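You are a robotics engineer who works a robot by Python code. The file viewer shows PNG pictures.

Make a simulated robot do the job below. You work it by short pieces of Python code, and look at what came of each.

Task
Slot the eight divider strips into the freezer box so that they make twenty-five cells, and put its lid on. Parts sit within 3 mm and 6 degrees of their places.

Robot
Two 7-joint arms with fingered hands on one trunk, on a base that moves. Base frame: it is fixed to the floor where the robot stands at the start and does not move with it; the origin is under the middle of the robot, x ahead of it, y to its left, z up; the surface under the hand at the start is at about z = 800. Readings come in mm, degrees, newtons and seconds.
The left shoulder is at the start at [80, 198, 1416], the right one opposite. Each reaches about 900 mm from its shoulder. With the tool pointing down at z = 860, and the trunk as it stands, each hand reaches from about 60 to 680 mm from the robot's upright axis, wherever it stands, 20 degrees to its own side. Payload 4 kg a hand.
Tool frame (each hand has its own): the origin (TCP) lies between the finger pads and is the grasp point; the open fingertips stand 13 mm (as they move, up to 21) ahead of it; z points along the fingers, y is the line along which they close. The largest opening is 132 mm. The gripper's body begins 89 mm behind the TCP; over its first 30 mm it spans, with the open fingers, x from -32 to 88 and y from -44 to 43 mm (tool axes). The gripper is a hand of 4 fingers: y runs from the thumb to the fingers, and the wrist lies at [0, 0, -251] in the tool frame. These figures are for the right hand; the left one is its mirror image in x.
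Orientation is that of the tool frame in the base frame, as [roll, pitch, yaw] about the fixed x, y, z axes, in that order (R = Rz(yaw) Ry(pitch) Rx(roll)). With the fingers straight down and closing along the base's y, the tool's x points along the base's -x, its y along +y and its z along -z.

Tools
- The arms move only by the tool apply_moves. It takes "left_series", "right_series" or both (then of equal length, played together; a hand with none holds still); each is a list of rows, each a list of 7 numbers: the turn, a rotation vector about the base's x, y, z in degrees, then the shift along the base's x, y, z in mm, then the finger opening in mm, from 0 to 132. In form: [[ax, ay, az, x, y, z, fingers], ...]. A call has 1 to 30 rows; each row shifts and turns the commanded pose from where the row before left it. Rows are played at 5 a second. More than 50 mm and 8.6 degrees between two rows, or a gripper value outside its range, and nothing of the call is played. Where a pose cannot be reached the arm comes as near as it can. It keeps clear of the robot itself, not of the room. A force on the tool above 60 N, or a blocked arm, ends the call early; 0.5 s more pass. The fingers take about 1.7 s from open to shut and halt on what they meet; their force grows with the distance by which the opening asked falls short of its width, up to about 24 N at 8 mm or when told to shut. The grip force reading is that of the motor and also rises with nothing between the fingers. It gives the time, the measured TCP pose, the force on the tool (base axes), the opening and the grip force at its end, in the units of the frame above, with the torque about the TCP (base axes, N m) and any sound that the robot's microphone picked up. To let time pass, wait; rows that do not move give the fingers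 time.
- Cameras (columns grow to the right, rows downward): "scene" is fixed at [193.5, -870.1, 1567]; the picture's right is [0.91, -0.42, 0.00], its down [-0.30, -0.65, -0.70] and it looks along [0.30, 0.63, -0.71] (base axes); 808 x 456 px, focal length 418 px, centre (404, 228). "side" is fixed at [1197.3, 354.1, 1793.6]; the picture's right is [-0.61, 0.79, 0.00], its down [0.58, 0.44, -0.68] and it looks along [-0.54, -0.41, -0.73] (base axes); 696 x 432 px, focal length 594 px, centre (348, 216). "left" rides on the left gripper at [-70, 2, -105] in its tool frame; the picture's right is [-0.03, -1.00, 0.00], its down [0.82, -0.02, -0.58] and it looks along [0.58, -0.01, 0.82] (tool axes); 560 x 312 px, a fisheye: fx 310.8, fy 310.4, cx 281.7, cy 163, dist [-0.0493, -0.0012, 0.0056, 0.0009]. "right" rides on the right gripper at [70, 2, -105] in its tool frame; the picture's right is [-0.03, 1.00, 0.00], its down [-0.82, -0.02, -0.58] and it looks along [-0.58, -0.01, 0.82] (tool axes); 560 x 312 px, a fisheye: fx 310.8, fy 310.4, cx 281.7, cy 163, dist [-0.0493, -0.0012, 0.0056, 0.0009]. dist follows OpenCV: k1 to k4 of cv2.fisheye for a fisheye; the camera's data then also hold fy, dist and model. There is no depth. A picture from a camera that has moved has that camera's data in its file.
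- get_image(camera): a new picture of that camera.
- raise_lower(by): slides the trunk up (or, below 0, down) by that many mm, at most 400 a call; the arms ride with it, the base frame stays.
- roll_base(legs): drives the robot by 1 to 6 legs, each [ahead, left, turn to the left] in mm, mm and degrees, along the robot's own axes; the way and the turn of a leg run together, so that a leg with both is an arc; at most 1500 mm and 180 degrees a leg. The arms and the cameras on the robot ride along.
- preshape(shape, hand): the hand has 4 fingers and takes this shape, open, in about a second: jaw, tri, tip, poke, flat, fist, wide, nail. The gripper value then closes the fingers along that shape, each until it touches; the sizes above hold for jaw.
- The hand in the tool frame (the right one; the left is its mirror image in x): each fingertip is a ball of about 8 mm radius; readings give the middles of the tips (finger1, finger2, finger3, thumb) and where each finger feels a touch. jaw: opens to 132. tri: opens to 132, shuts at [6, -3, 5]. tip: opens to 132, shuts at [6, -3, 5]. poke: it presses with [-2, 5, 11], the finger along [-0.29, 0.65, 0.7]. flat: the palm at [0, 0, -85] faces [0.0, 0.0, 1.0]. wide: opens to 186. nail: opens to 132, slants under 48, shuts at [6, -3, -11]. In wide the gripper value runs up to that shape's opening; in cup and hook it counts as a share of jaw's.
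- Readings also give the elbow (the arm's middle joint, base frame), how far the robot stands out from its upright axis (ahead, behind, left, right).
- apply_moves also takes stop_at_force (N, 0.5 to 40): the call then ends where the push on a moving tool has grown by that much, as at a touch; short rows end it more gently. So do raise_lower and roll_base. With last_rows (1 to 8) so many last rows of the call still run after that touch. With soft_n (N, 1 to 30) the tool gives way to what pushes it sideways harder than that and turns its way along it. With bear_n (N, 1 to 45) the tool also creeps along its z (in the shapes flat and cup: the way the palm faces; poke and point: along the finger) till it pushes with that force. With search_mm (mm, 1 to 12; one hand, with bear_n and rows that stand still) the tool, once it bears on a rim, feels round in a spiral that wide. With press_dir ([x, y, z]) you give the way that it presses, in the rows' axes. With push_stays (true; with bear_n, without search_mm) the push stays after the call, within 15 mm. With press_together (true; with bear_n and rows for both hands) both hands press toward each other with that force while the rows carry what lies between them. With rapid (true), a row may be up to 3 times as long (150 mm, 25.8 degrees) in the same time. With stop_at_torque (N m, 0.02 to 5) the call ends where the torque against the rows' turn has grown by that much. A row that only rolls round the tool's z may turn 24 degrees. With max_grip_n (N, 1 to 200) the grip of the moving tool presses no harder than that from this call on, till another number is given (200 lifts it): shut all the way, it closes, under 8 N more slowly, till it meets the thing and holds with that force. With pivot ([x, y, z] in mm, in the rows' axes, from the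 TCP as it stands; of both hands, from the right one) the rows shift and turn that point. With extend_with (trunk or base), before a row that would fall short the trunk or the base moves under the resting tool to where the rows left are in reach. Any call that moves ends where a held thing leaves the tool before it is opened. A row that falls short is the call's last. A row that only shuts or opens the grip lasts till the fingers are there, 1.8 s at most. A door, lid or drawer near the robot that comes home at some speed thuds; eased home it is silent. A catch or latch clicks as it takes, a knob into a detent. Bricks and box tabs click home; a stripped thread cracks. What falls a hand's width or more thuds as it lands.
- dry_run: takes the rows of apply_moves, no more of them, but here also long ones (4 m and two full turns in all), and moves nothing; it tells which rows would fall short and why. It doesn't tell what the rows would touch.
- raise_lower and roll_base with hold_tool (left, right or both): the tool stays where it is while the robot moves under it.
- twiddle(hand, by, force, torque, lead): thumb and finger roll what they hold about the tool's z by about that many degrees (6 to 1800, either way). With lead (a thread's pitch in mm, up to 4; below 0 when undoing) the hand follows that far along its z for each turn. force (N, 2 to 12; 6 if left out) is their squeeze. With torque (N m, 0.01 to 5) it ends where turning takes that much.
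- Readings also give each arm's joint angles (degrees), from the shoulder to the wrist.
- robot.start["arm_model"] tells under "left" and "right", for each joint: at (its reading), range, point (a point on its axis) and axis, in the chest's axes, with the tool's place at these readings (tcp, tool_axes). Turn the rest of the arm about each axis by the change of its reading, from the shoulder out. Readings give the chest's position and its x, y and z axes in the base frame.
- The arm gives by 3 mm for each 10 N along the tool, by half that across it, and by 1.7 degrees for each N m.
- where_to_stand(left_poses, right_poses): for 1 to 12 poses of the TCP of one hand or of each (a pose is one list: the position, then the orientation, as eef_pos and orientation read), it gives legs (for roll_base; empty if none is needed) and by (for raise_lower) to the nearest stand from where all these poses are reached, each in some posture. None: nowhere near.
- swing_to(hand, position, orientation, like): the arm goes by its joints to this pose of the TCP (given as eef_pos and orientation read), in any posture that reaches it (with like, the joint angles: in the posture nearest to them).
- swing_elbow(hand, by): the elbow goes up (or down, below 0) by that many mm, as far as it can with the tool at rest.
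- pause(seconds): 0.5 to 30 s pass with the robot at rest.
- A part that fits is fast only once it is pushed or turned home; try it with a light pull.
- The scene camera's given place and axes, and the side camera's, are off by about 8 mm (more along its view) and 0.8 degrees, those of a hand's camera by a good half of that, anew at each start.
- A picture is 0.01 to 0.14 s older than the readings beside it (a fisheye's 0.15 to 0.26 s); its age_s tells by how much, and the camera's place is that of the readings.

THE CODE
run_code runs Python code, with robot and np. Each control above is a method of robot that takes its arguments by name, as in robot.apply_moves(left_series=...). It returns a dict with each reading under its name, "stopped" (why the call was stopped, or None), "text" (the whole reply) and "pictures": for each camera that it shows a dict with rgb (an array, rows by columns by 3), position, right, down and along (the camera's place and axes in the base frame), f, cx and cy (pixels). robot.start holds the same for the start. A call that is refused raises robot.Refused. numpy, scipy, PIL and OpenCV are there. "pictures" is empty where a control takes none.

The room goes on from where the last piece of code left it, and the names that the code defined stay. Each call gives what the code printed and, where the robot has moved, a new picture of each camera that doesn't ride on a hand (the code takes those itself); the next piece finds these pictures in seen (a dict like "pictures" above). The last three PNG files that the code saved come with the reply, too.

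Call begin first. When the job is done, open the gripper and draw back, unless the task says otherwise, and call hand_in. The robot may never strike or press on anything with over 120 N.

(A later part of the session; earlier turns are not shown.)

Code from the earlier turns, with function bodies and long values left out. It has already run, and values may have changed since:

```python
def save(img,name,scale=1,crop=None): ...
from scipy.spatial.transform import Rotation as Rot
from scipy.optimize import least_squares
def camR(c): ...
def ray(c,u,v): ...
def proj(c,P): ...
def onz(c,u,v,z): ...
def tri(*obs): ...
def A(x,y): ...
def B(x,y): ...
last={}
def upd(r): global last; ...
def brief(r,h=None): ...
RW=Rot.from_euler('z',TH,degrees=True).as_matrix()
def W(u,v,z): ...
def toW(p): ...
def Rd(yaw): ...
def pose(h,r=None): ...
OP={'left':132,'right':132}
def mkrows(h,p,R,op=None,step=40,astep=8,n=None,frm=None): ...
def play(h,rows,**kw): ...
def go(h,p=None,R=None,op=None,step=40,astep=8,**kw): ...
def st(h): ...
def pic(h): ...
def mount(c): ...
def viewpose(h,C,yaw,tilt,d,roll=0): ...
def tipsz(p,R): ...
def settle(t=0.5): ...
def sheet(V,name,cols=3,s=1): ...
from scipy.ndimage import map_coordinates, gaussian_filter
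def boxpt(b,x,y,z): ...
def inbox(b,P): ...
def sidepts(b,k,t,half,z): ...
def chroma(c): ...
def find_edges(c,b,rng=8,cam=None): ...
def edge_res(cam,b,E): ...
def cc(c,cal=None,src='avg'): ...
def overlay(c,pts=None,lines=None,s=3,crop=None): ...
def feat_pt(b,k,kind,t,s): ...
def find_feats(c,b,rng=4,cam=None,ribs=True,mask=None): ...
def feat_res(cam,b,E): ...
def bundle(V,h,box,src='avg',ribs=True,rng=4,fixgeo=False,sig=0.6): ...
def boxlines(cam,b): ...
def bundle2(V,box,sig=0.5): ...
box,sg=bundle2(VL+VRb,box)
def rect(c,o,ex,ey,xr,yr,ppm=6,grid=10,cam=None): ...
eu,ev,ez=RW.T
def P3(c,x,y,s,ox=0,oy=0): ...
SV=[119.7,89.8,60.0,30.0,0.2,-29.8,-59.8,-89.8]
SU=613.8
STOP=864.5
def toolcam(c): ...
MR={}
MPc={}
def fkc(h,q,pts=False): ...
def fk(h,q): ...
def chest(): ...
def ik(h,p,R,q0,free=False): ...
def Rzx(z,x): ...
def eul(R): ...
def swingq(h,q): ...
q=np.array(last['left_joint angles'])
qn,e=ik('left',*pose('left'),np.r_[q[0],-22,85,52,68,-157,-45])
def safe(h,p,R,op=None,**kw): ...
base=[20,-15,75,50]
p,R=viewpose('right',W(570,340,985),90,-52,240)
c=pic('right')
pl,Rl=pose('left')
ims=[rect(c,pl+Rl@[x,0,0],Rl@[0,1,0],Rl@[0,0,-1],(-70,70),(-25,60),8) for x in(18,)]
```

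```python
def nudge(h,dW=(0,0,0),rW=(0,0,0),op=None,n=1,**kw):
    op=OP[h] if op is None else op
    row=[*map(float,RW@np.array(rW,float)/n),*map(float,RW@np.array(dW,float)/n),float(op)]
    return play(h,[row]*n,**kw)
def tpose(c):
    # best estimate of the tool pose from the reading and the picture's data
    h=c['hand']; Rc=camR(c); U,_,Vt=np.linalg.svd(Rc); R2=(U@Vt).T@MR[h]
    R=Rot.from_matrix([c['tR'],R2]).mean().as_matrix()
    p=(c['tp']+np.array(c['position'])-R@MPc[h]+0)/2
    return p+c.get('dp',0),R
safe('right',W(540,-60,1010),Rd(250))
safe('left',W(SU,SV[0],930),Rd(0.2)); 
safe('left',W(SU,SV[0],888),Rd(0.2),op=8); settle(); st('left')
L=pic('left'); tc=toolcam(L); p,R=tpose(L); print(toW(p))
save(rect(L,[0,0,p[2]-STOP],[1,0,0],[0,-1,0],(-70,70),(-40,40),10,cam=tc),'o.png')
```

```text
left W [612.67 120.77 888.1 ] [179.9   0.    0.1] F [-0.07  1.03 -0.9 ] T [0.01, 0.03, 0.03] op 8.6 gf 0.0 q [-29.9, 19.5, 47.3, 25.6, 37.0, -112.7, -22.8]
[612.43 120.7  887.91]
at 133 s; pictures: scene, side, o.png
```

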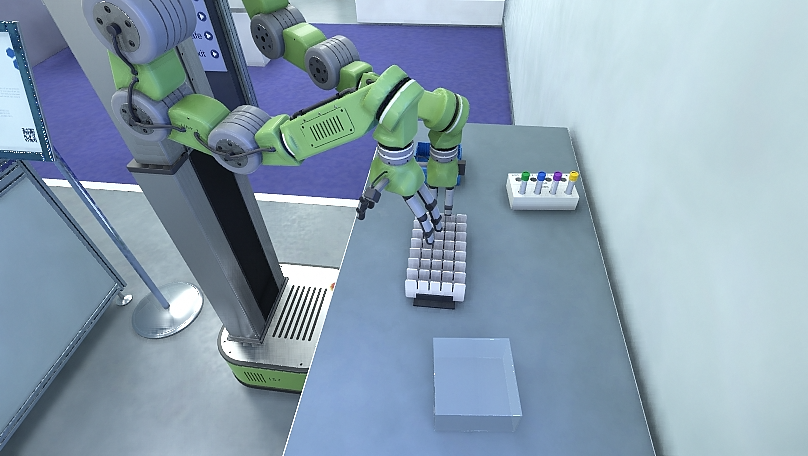

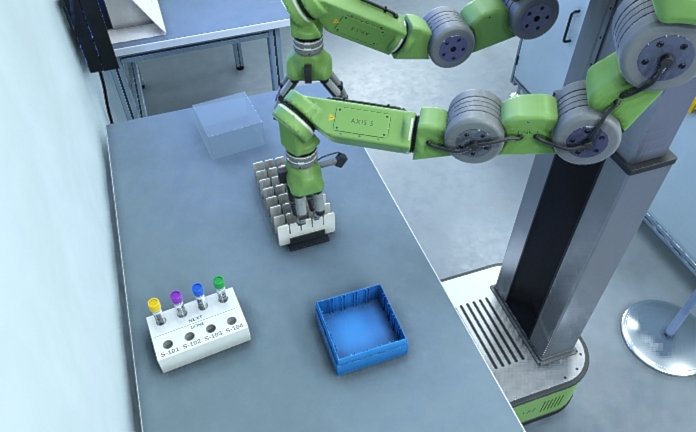

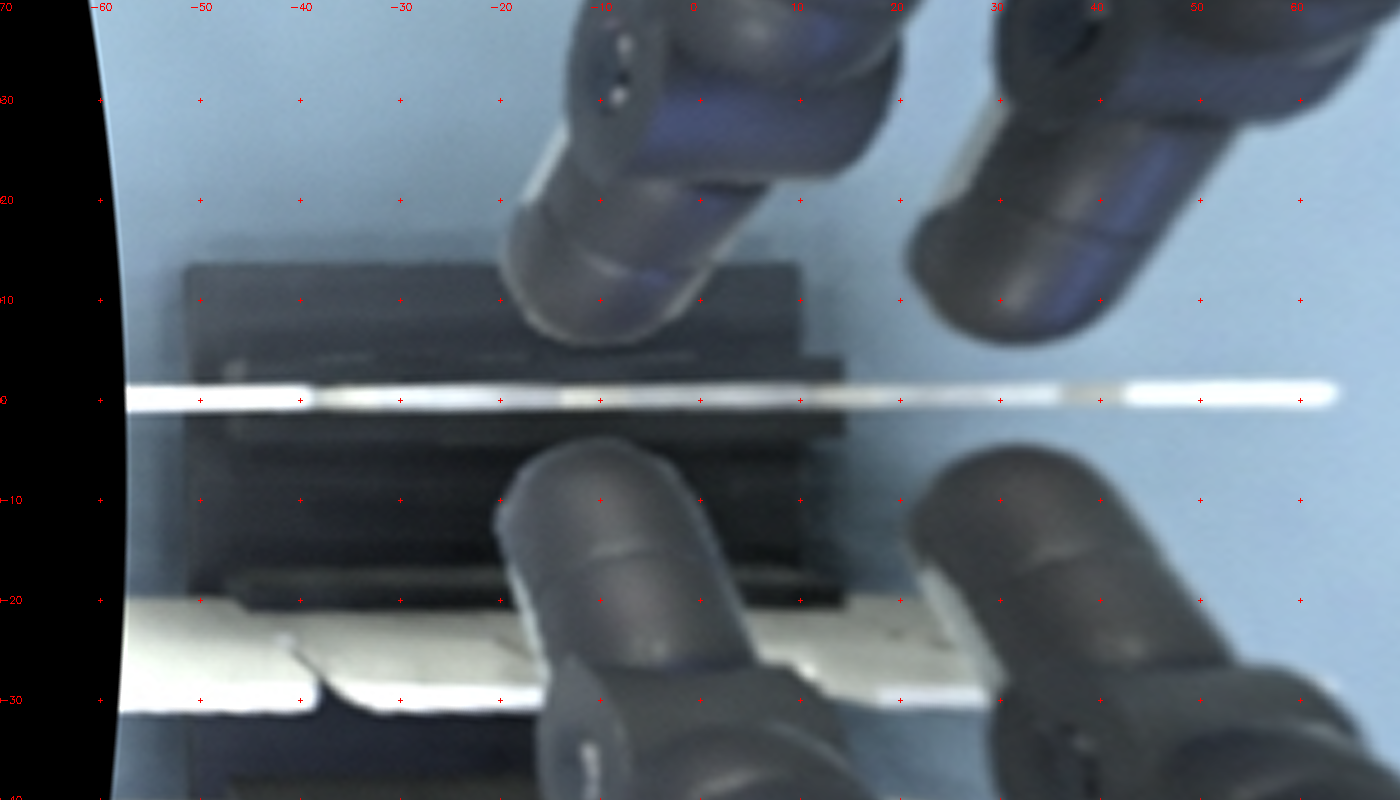

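```python
nudge('left',(1.3,0,-10))
r=nudge('left',(0,0,-13.2),n=3,stop_at_force=3); settle(); st('left')
L0=pic('left')
r=nudge('left',op=0); settle(); print(last['text'].split('right_eef')[0])
L1=pic('left')
save(np.vstack([L0['rgb'],L1['rgb']]),'l.png',2)
```

```text
left W [613.31 121.06 864.3 ] [179.8   0.    0.1] F [-0.22  0.34 -0.8 ] T [-0.01, 0.0, -0.01] op 8.6 gf 0.1 q [-29.8, 21.1, 42.6, 26.7, 35.5, -109.7, -24.4]
time: 136.9
left_eef_pos: [580.1, -232.5, 863.8]
left_orientation: [179.9, 0.0, -32.9]
left_wrist_force: [0.3, -0.1, 0.8]
left_mean force: [0.02, -0.16, -0.04]
left_ft_torque: [-0.03, -0.01, 0.02]
left_opening: 0.0
left_finger_force: 24.2
left_shape: jaw
left_fingertips: [[-18.2, 6.3, 4.8], [18.1, 6.7, 3.8], [18.0, -5.8, 4.4], [-18.0, -6.2, 3.6]]
left_touch: [[-17.8, 0.5, 4.5], [17.6, 1.9, 3.5], [17.9, -0.6, 3.2], [-18.8, -1.4, 4.6]]
left_joint angles: [-29.8, 21.1, 42.6, 26.7, 35.5, -109.7, -24.4]
left_elbow: [441.5, 43.2, 1149.7]
at 137 s; pictures: scene, side, l.png
```

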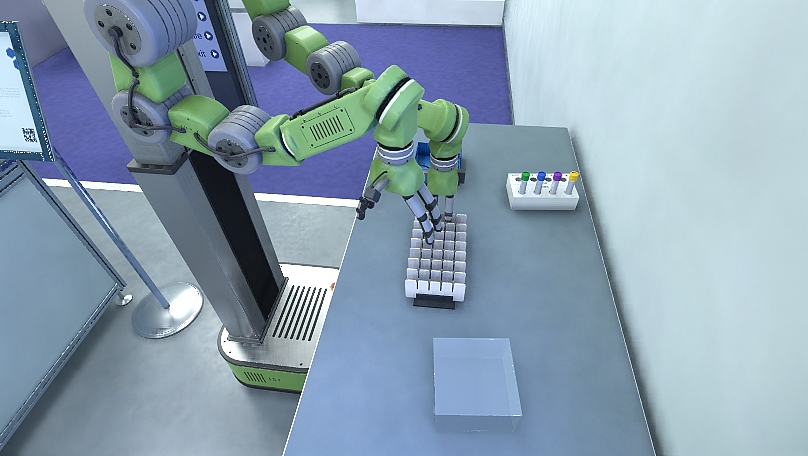

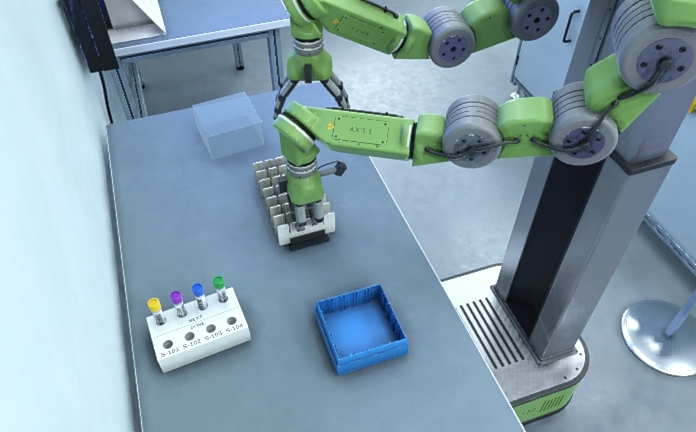

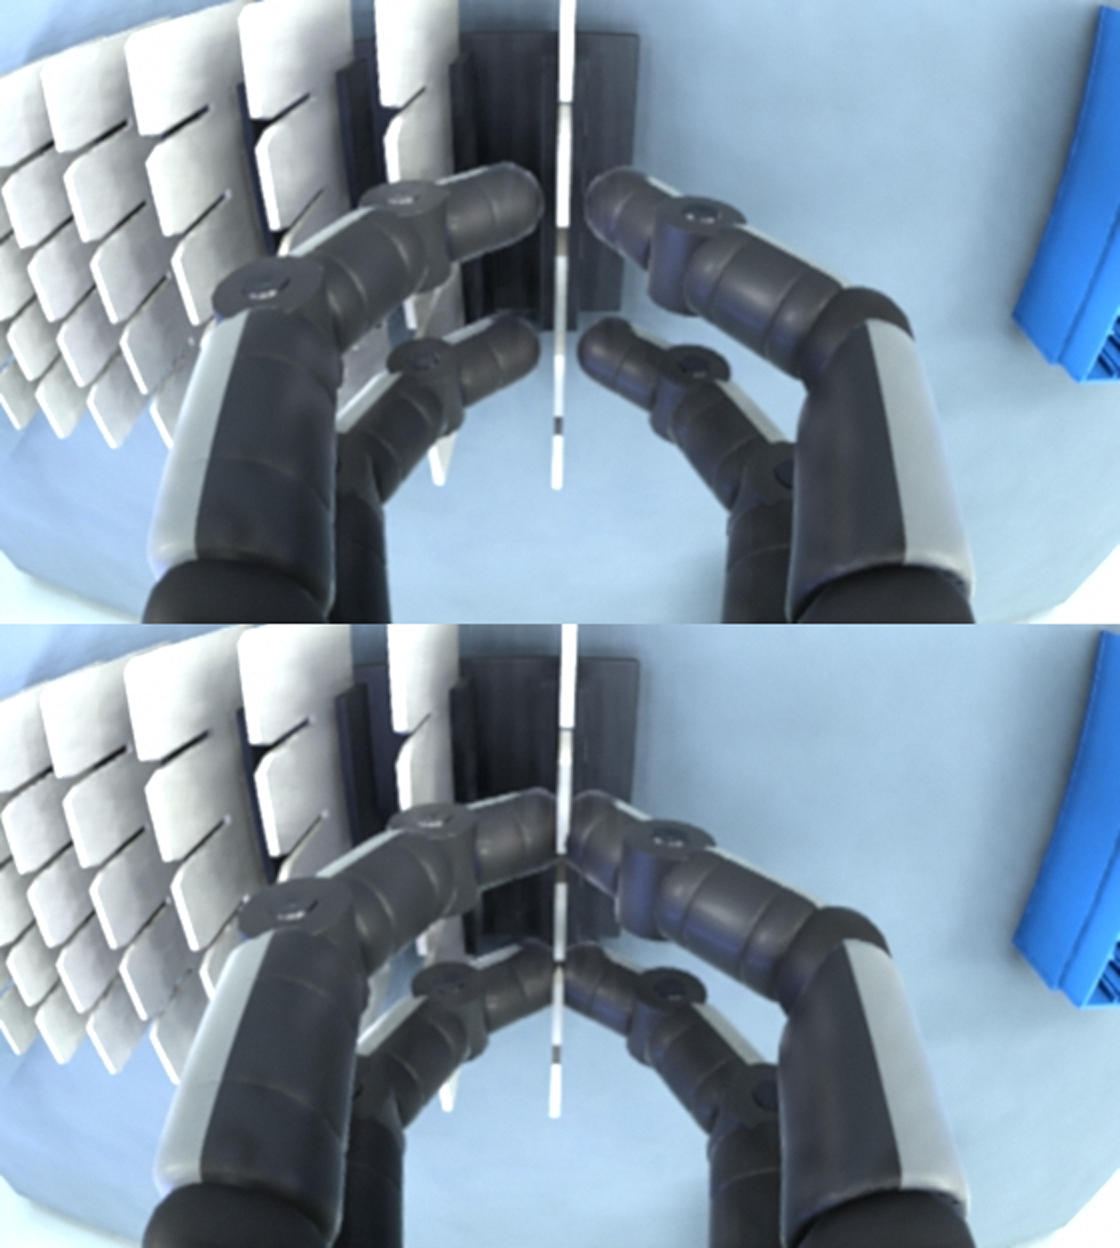

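```python
nudge('left',(0,0,24),n=4); st('left')
nudge('left',(0,0,66),n=3); settle(); st('left'); print(last.get('left_touch'),last['left_fingertips'])
L=pic('left')
safe('left',W(587,330,945),Rd(0)); settle(); st('left')
p,R=viewpose('right',W(587,330,915),90,-40,215); print(toW(p),tipsz(p,R))
safe('right',p,R); settle(); st('right')
L=pic('left'); c=pic('right')
save(np.vstack([L['rgb'],c['rgb']]),'l.png',2)
pl,Rl=tpose(L)
save(rect(c,pl,Rl@[1,0,0],Rl@[0,0,-1],(-75,75),(-75,20),9),'o.png')
```

```text
left W [613.32 119.76 888.3 ] [179.7  -0.1   0.1] F [-0.38  0.59 -0.5 ] T [0.05, 0.0, -0.01] op 0.0 gf 23.6 q [-29.9, 19.7, 46.2, 28.6, 38.5, -115.6, -21.2]
left W [612.51 119.35 956.7 ] [179.8   0.    0.1] F [0.31 0.44 0.  ] T [-0.01, 0.02, -0.01] op 0.0 gf 23.8 q [-29.9, 19.1, 55.7, 27.8, 46.0, -128.3, -13.8]
[[-18.2, 1.4, 3.3], [17.6, 0.3, 3.4], [17.9, -1.1, 3.4], [-17.5, -0.1, 3.6]] [[-18.2, 6.3, 4.8], [18.1, 6.7, 3.8], [18.0, -5.8, 4.4], [-18.0, -6.2, 3.6]]
left W [584.98 331.96 942.7 ] [180.   0.   0.] F [-0.67 -0.44  0.2 ] T [0.01, -0.01, 0.01] op 0.0 gf 23.9 q [-7.1, -10.9, 74.6, 43.7, 51.7, -136.9, -30.8]
[585.99 243.31 934.21] 910.8138871417423
right W [585.86 241.91 936.9 ] [180.   40.1 -90.2] F [-0.24  0.56  0.1 ] T [-0.03, 0.01, -0.02] op 132.3 gf 0.0 q [-11.5, -5.1, 54.9, 52.7, 76.1, -112.8, -126.4]
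at 144 s; pictures: scene, side, l.png, o.png
```

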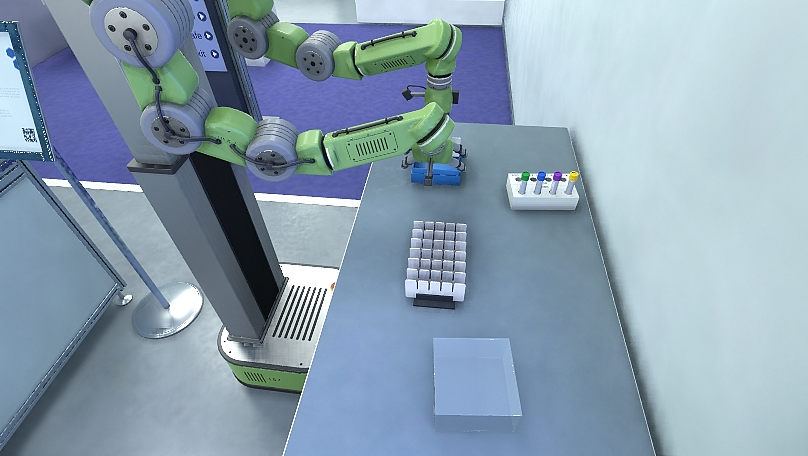

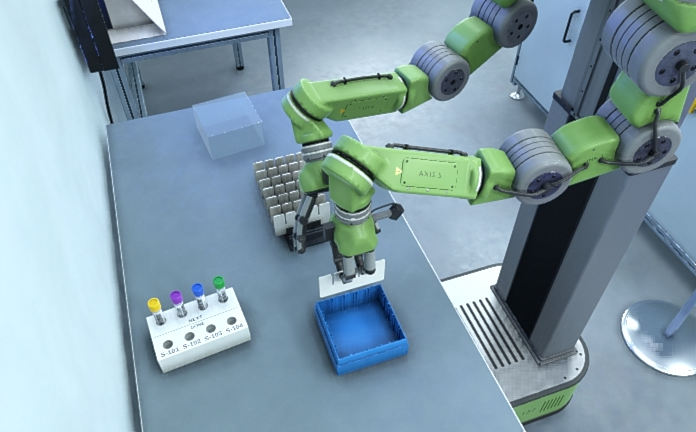

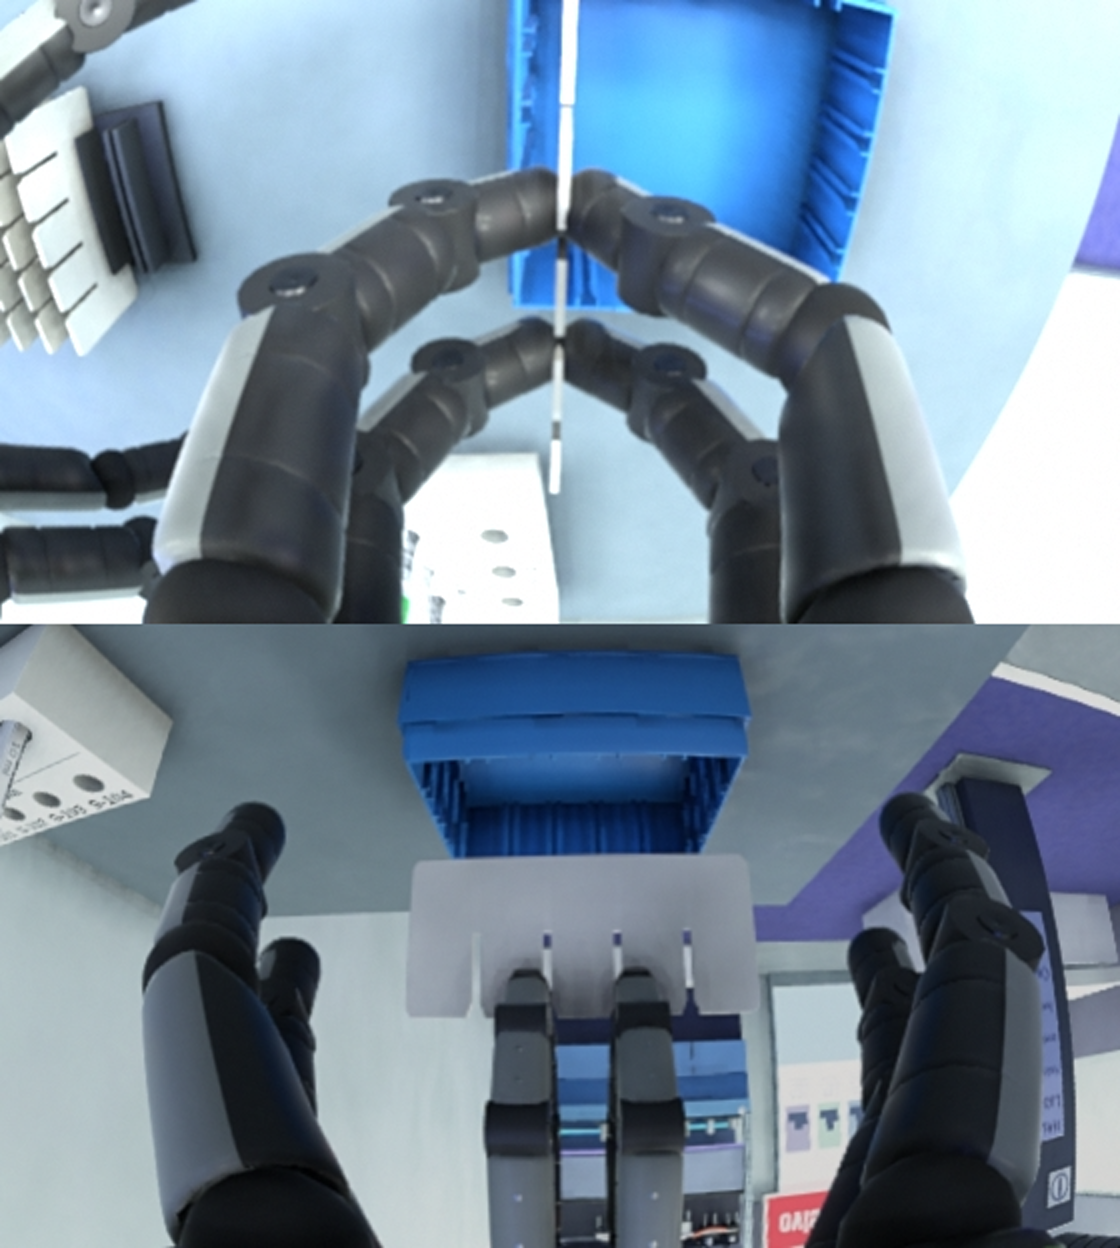

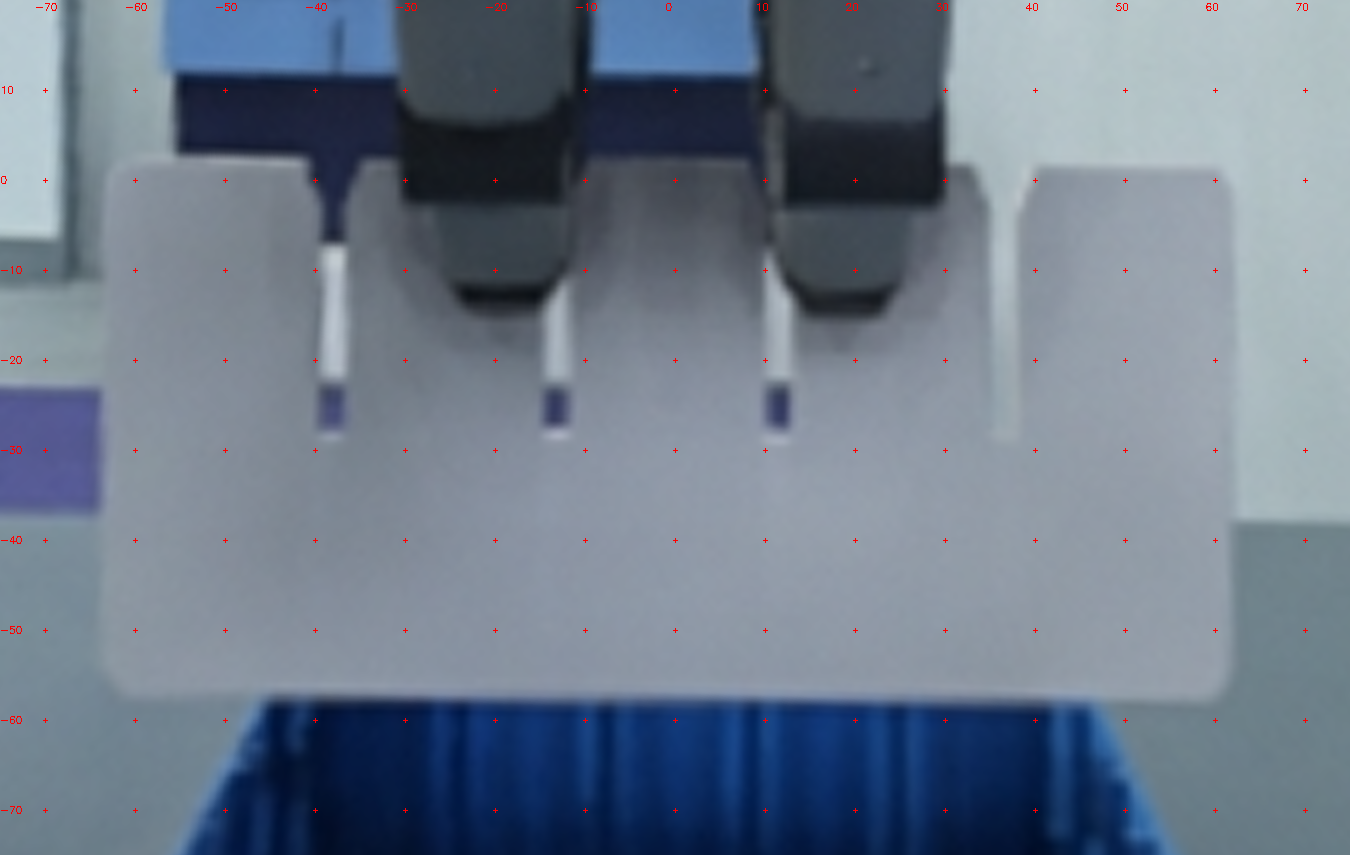

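```python
def bluemask(c):
    a=c['rgb'].astype(float); bl=(a[...,2]-a[...,0])/(a[...,2]+20)
    def m(q):
        n=len(q); v=map_coordinates(bl,q.T[::-1],order=1); b=map_coordinates(a[...,2],q.T[::-1],order=1)
        k=slice(max(0,n//2-14),n//2+1)
        return v[k].min()<0.3 or b[n//2:n//2+10].max()<90
    return m
def boxfit(c,b0,rngs=(6,4,3),verbose=True):
    b=b0.copy(); cam=cc(c); m=bluemask(c)
    for rng in rngs:
        E=find_feats(c,b,rng,cam,ribs=rng<=4,mask=m)
        if len(E)<8: print('few feats',len(E)); return b,E
        def f(x):
            bb=b.copy(); bb[:4]=x; r=feat_res(cam,bb,E)/0.3
            return np.r_[np.sign(r)*np.sqrt(np.log1p(r*r)),(x-b0[:4])/np.array([3,3,1.5,.7])]
        s=least_squares(f,b[:4]); b[:4]=s.x
    r=feat_res(cam,b,E)
    if verbose: print(c['hand'],'box',b[:4],'n',len(E),'good',int((abs(r)<.6).sum()),'sd',np.sqrt(np.diag(np.linalg.inv(s.jac.T@s.jac))))
    return b,E
def strip_outline(slots_up=True):
    # x along, z up from the bottom; 126 x 60
    L_,H=63.0,60.0; pts=[(-L_,3),(-L_+1.8,0),(L_-1.8,0),(L_,3),(L_,H-4),(L_-2,H)]
    for s in(37.5,12.5,-12.5,-37.5): pts+=[(s+3.2,H),(s+1.4,H-5),(s+1.4,H/2-.5),(s-1.4,H/2-.5),(s-1.4,H-5),(s-3.2,H)]
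    pts+=[(-L_+2,H),(-L_,H-4),(-L_,3)]
    p=np.array(pts)
    if not slots_up: p[:,1]=H-p[:,1]
    return p
PITCH=25.0
tgt=boxpt(box,0.4,37.5,925.)
safe('left',tgt,Rd(box[2]))
p,R=viewpose('right',W(587,400,865),90,-18,235); print(toW(p),tipsz(p,R))
safe('right',p,R)
safe('left',boxpt(box,0.4,37.5,913.),Rd(box[2])); settle(); st('left')
L=pic('left'); c=pic('right')
bl,El=boxfit(L,box); br,Er=boxfit(c,box)
pl,Rl=tpose(L); print('tool in box',inbox(bl,pl),inbox(br,pl))
save(np.vstack([overlay(L,El[:,4:6],boxlines(cc(L),bl),2),overlay(c,Er[:,4:6],boxlines(cc(c),br),2)]),'l.png')
ex=boxpt(br,1,0,0)-boxpt(br,0,0,0)
save(rect(c,boxpt(br,0,37.5,0),ex,ez,(-75,75),(830,925),9),'o.png')
```

```text
[585.71 310.81 927.24] 908.9261051275181
left W [589.6 418.3 912.3] [179.8  -0.2  -0.9] F [-0.09 -0.41  0.  ] T [0.01, -0.01, 0.0] op 0.0 gf 24.3 q [4.2, -9.8, 66.5, 48.7, 49.0, -132.8, -45.9]
left box [588.06 382.58  -0.44 849.73] n 38 good 35 sd [0.07 0.06 0.05 0.13]
right box [586.73 381.67  -0.62 849.72] n 64 good 58 sd [0.06 0.1  0.06 0.13]
tool in box [  1.27  36.71 912.42] [  2.47  37.64 912.42]
at 149 s; pictures: scene, side, l.png, o.png
```

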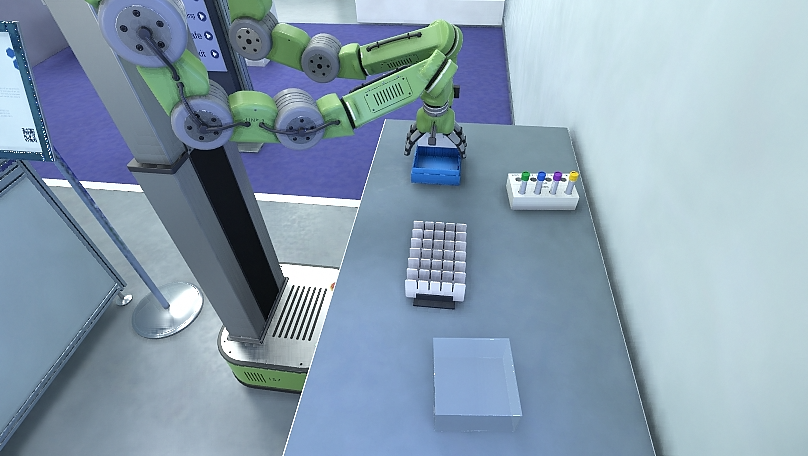

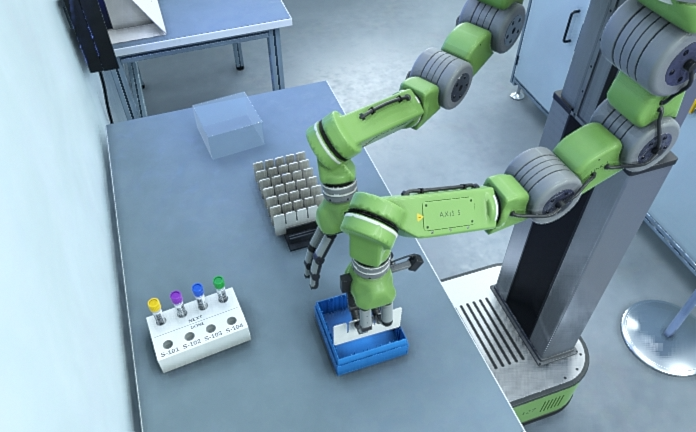

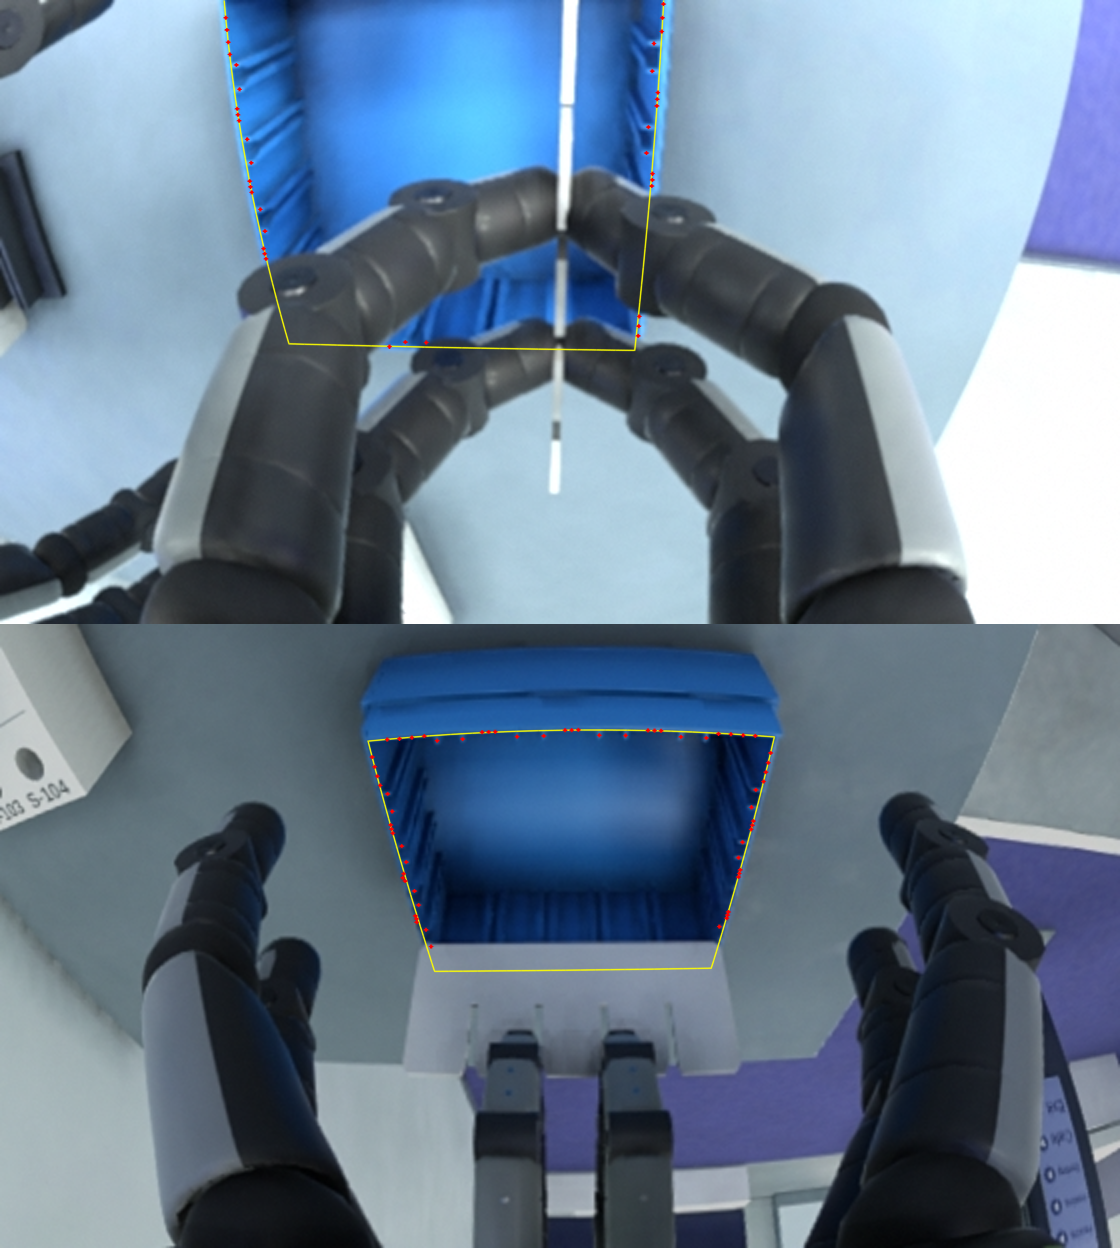

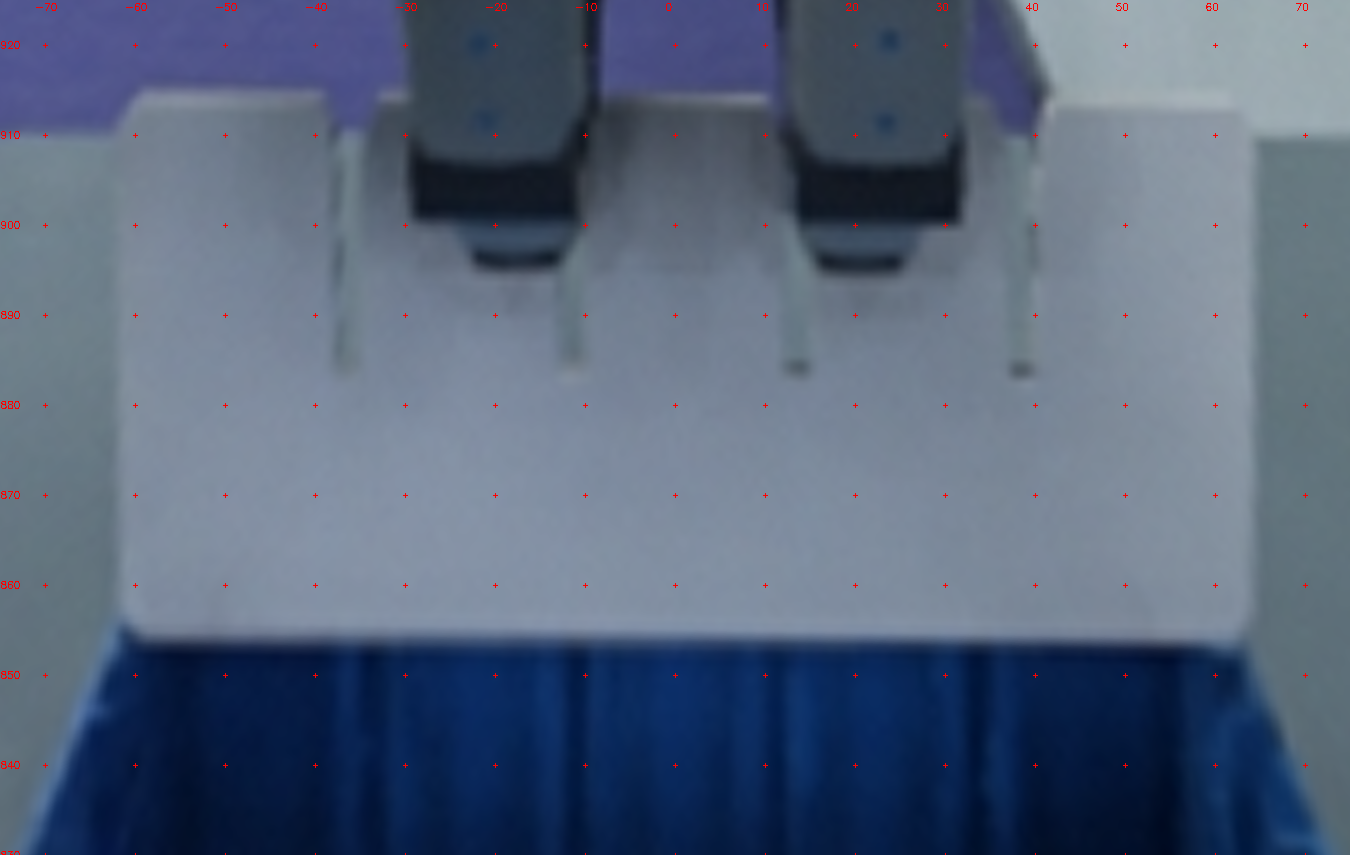

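```python
nudge('left',(-1.0,0.4,-2),(0,0,0.25))
r=nudge('left',(0,0,-15),n=5,stop_at_force=3); settle(); st('left')
c1=pic('right')
if not r['stopped']:
    r=nudge('left',(0,0,-27),n=9,stop_at_force=3); settle(); st('left')
L=pic('left'); c=pic('right')
bl,El=boxfit(L,box); br,Er=boxfit(c,box)
save(np.vstack([overlay(L,El[:,4:6],boxlines(cc(L),bl),2),overlay(c,Er[:,4:6],boxlines(cc(c),br),2)]),'l.png')
```

```text
left W [587.78 419.27 895.7 ] [179.8  -0.1  -0.4] F [-0.3   0.28  0.5 ] T [0.0, 0.02, 0.02] op 0.0 gf 23.9 q [4.3, -9.8, 64.0, 49.3, 47.0, -129.7, -47.5]
left W [588.07 418.26 868.2 ] [179.9  -0.2  -0.4] F [ 0.27 -0.42  0.5 ] T [0.02, 0.0, 0.0] op 0.0 gf 23.8 q [4.2, -8.6, 59.5, 49.5, 43.7, -124.5, -50.7]
left box [587.62 382.68  -0.67 848.66] n 45 good 43 sd [0.07 0.05 0.04 0.08]
right box [586.68 381.74  -0.68 849.89] n 67 good 59 sd [0.05 0.1  0.05 0.11]
at 154 s; pictures: scene, side, l.png
```

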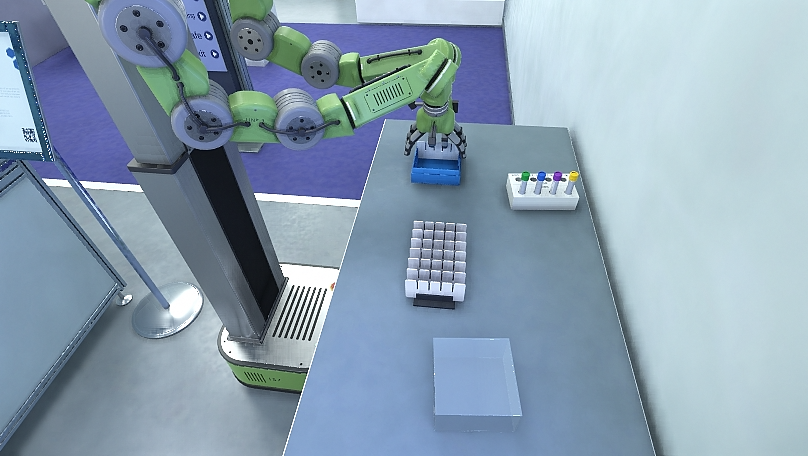

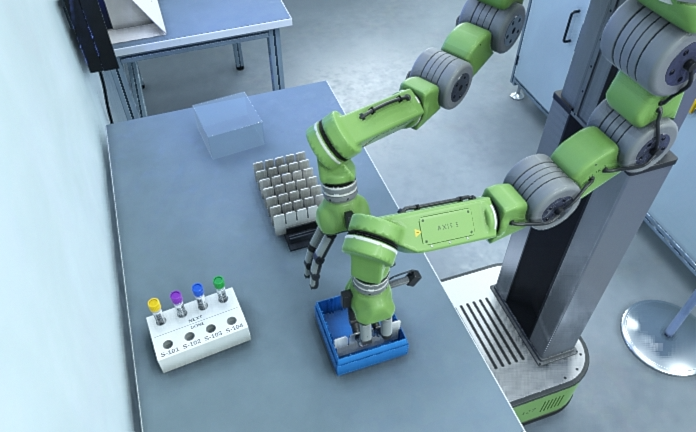

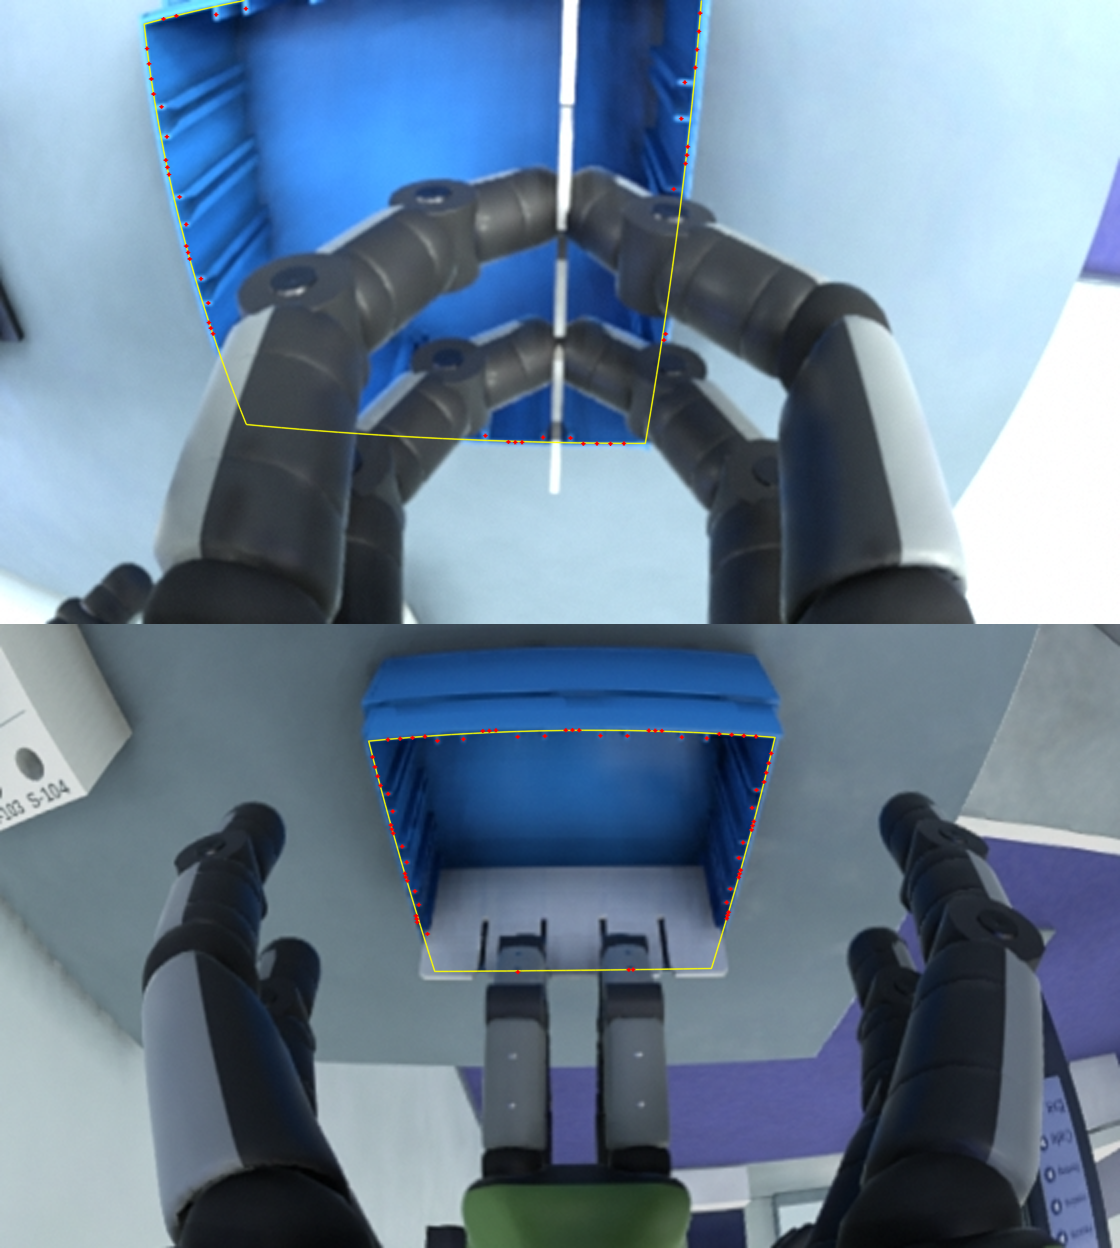

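```python
r=nudge('left',(0,0,-12),n=8,stop_at_force=2.5); settle(); st('left')
nudge('left',op=7); settle(); st('left')
nudge('left',(0,0,30),n=3)
safe('left',W(587,400,940),Rd(0)); settle()
L=pic('left'); c=pic('right')
bl,El=boxfit(L,box); br,Er=boxfit(c,box)
save(np.vstack([L['rgb'],c['rgb']]),'l.png',2)
save(rect(c,boxpt(br,0,37.5,0),ex,ez,(-75,75),(795,880),9),'o.png')
```

```text
STOPPED stopped in row 8 (left hand): the force on the tool changed by as much as was asked; the commanded pose now lies on the row's line, as far along as the tool got
left W [588.11 419.48 861.3 ] [179.8  -0.1  -0.4] F [ 0.54 -0.84  0.2 ] T [0.0, 0.01, -0.02] op 0.4 gf 23.8 q [4.4, -8.1, 58.1, 49.3, 42.7, -122.9, -51.9]
left W [588.14 419.62 861.2 ] [179.9  -0.2  -0.4] F [0.75 0.49 0.  ] T [0.01, -0.02, -0.03] op 6.3 gf 0.0 q [4.4, -8.2, 58.1, 49.4, 42.7, -122.8, -51.9]
left box [586.91 381.56  -0.59 849.68] n 51 good 50 sd [0.08 0.05 0.05 0.13]
right box [586.55 382.05  -0.8  850.05] n 86 good 84 sd [0.04 0.1  0.04 0.1 ]
at 160 s; pictures: scene, side, l.png, o.png
```

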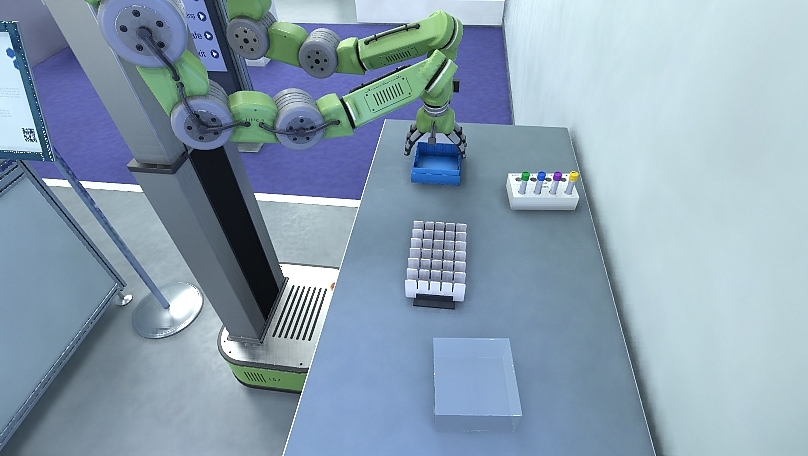

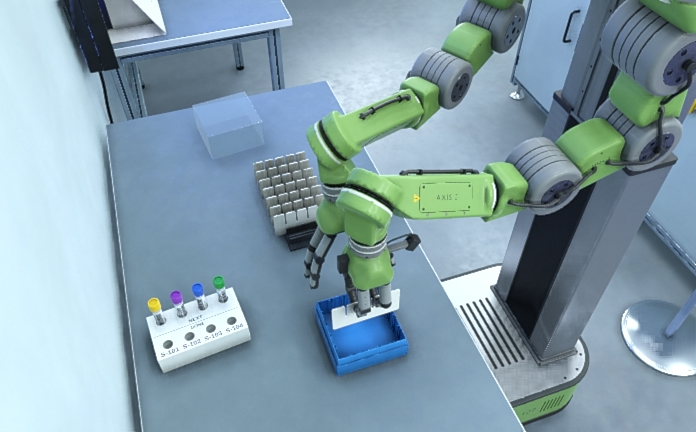

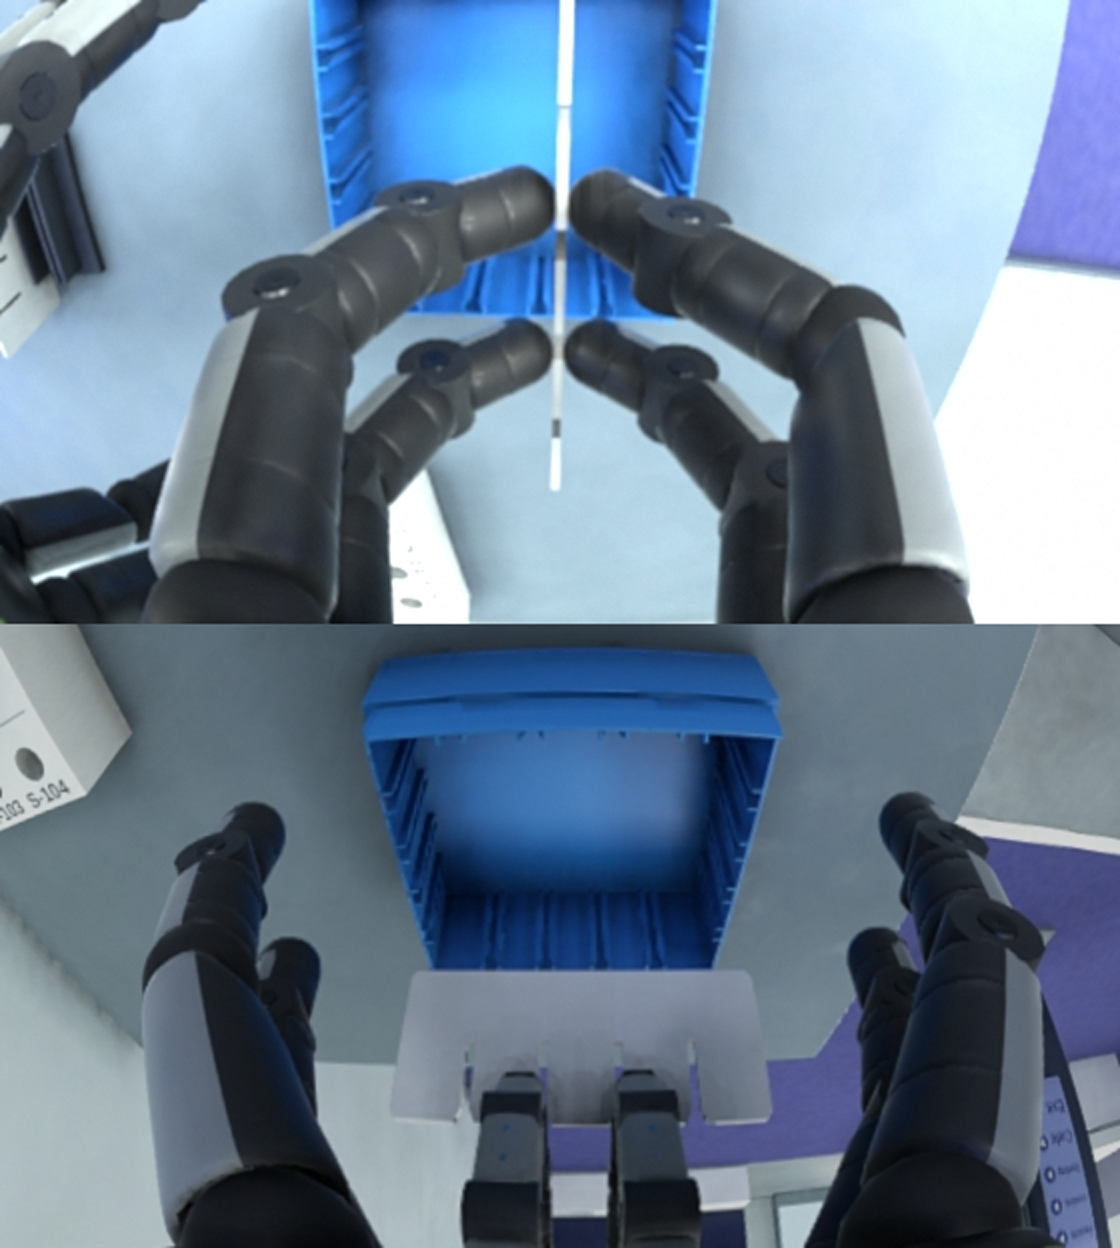

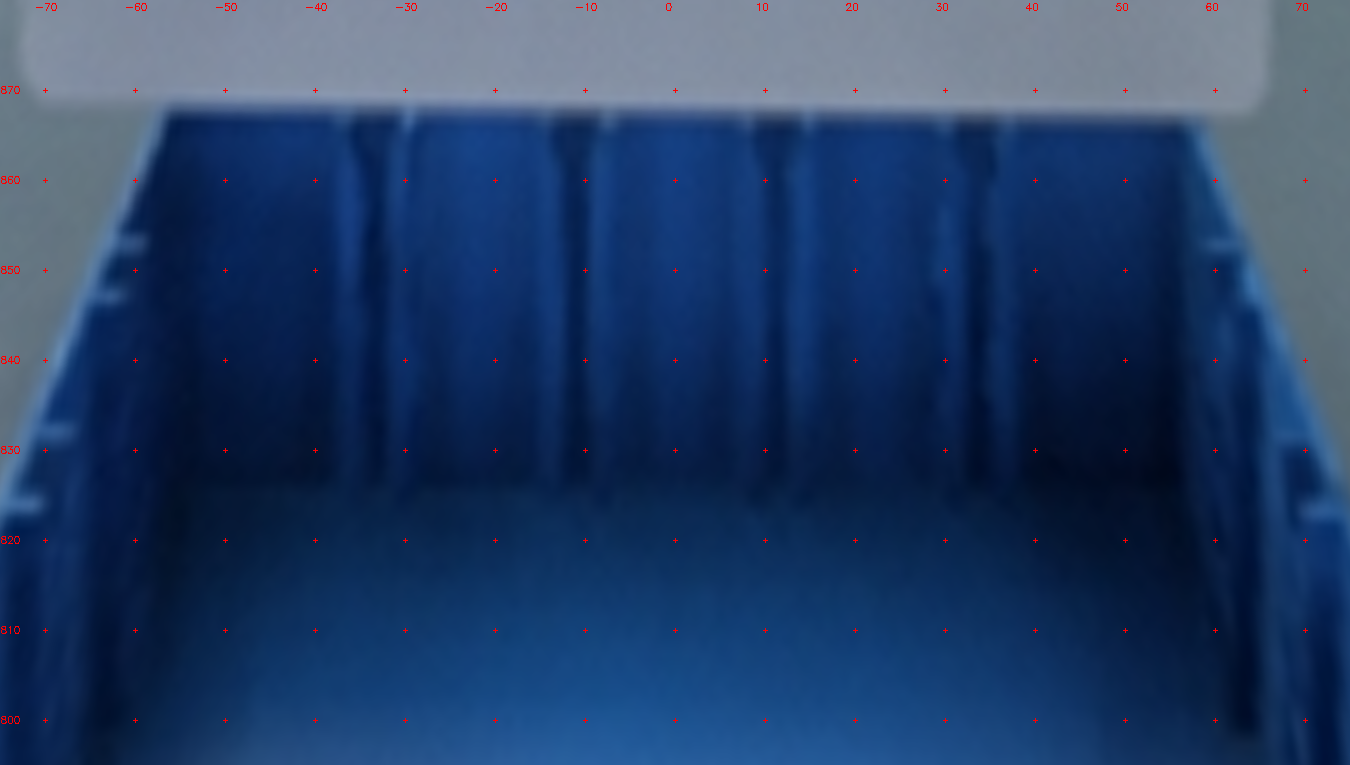

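```python
print(last['left_opening'],last['left_fingertips'],last.get('left_touch'))
nudge('left',op=0); settle(); print(last['left_opening'],last['left_fingertips'],last.get('left_touch'))
def face(c,b,y,zr=(830,925),ppm=9):
    ex=boxpt(b,1,0,0)-boxpt(b,0,0,0)
    return rect(c,boxpt(b,0,y,0),ex,ez,(-75,75),zr,ppm)
def check(y,zr=(830,925)):
    global L,c,bl,br
    settle(); L=pic('left'); c=pic('right')
    bl,El=boxfit(L,box); br,Er=boxfit(c,box)
    pl,Rl=tpose(L); e=Rot.from_matrix(RW.T@Rl).as_euler('xyz',degrees=True)
    print('tool in box',inbox(bl,pl)-[0,0,bl[3]-box[3]],'rpy rel',e-[0,0,bl[2]])
    save(np.vstack([overlay(L,El[:,4:6],boxlines(cc(L),bl),2),overlay(c,Er[:,4:6],boxlines(cc(c),br),2)]),'l.png')
    save(face(c,br,y,zr),'o.png')
safe('left',boxpt(box,0.4,37.5,913.),Rd(box[2])); check(37.5)
```

```text
6.3 [[-18.2, 8.9, 4.1], [17.8, 8.5, 4.1], [18.2, -8.2, 4.6], [-18.2, -7.8, 4.2]] None
0.0 [[-17.7, 5.1, 3.9], [18.2, 5.8, 3.4], [17.9, -5.0, 4.3], [-18.2, -5.0, 4.8]] [[-18.6, 1.6, 3.7], [18.0, 2.0, 4.0], [17.5, 0.4, 4.1], [-18.1, -0.6, 3.9]]
left box [587.45 382.88  -0.6  850.1 ] n 38 good 34 sd [0.07 0.05 0.05 0.12]
right box [587.03 382.48  -0.89 849.83] n 66 good 64 sd [0.05 0.1  0.05 0.12]
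tool in box [ -0.11  37.3  912.41] rpy rel [179.79  -0.29   0.13]
at 163 s; pictures: scene, side, l.png, o.png
```

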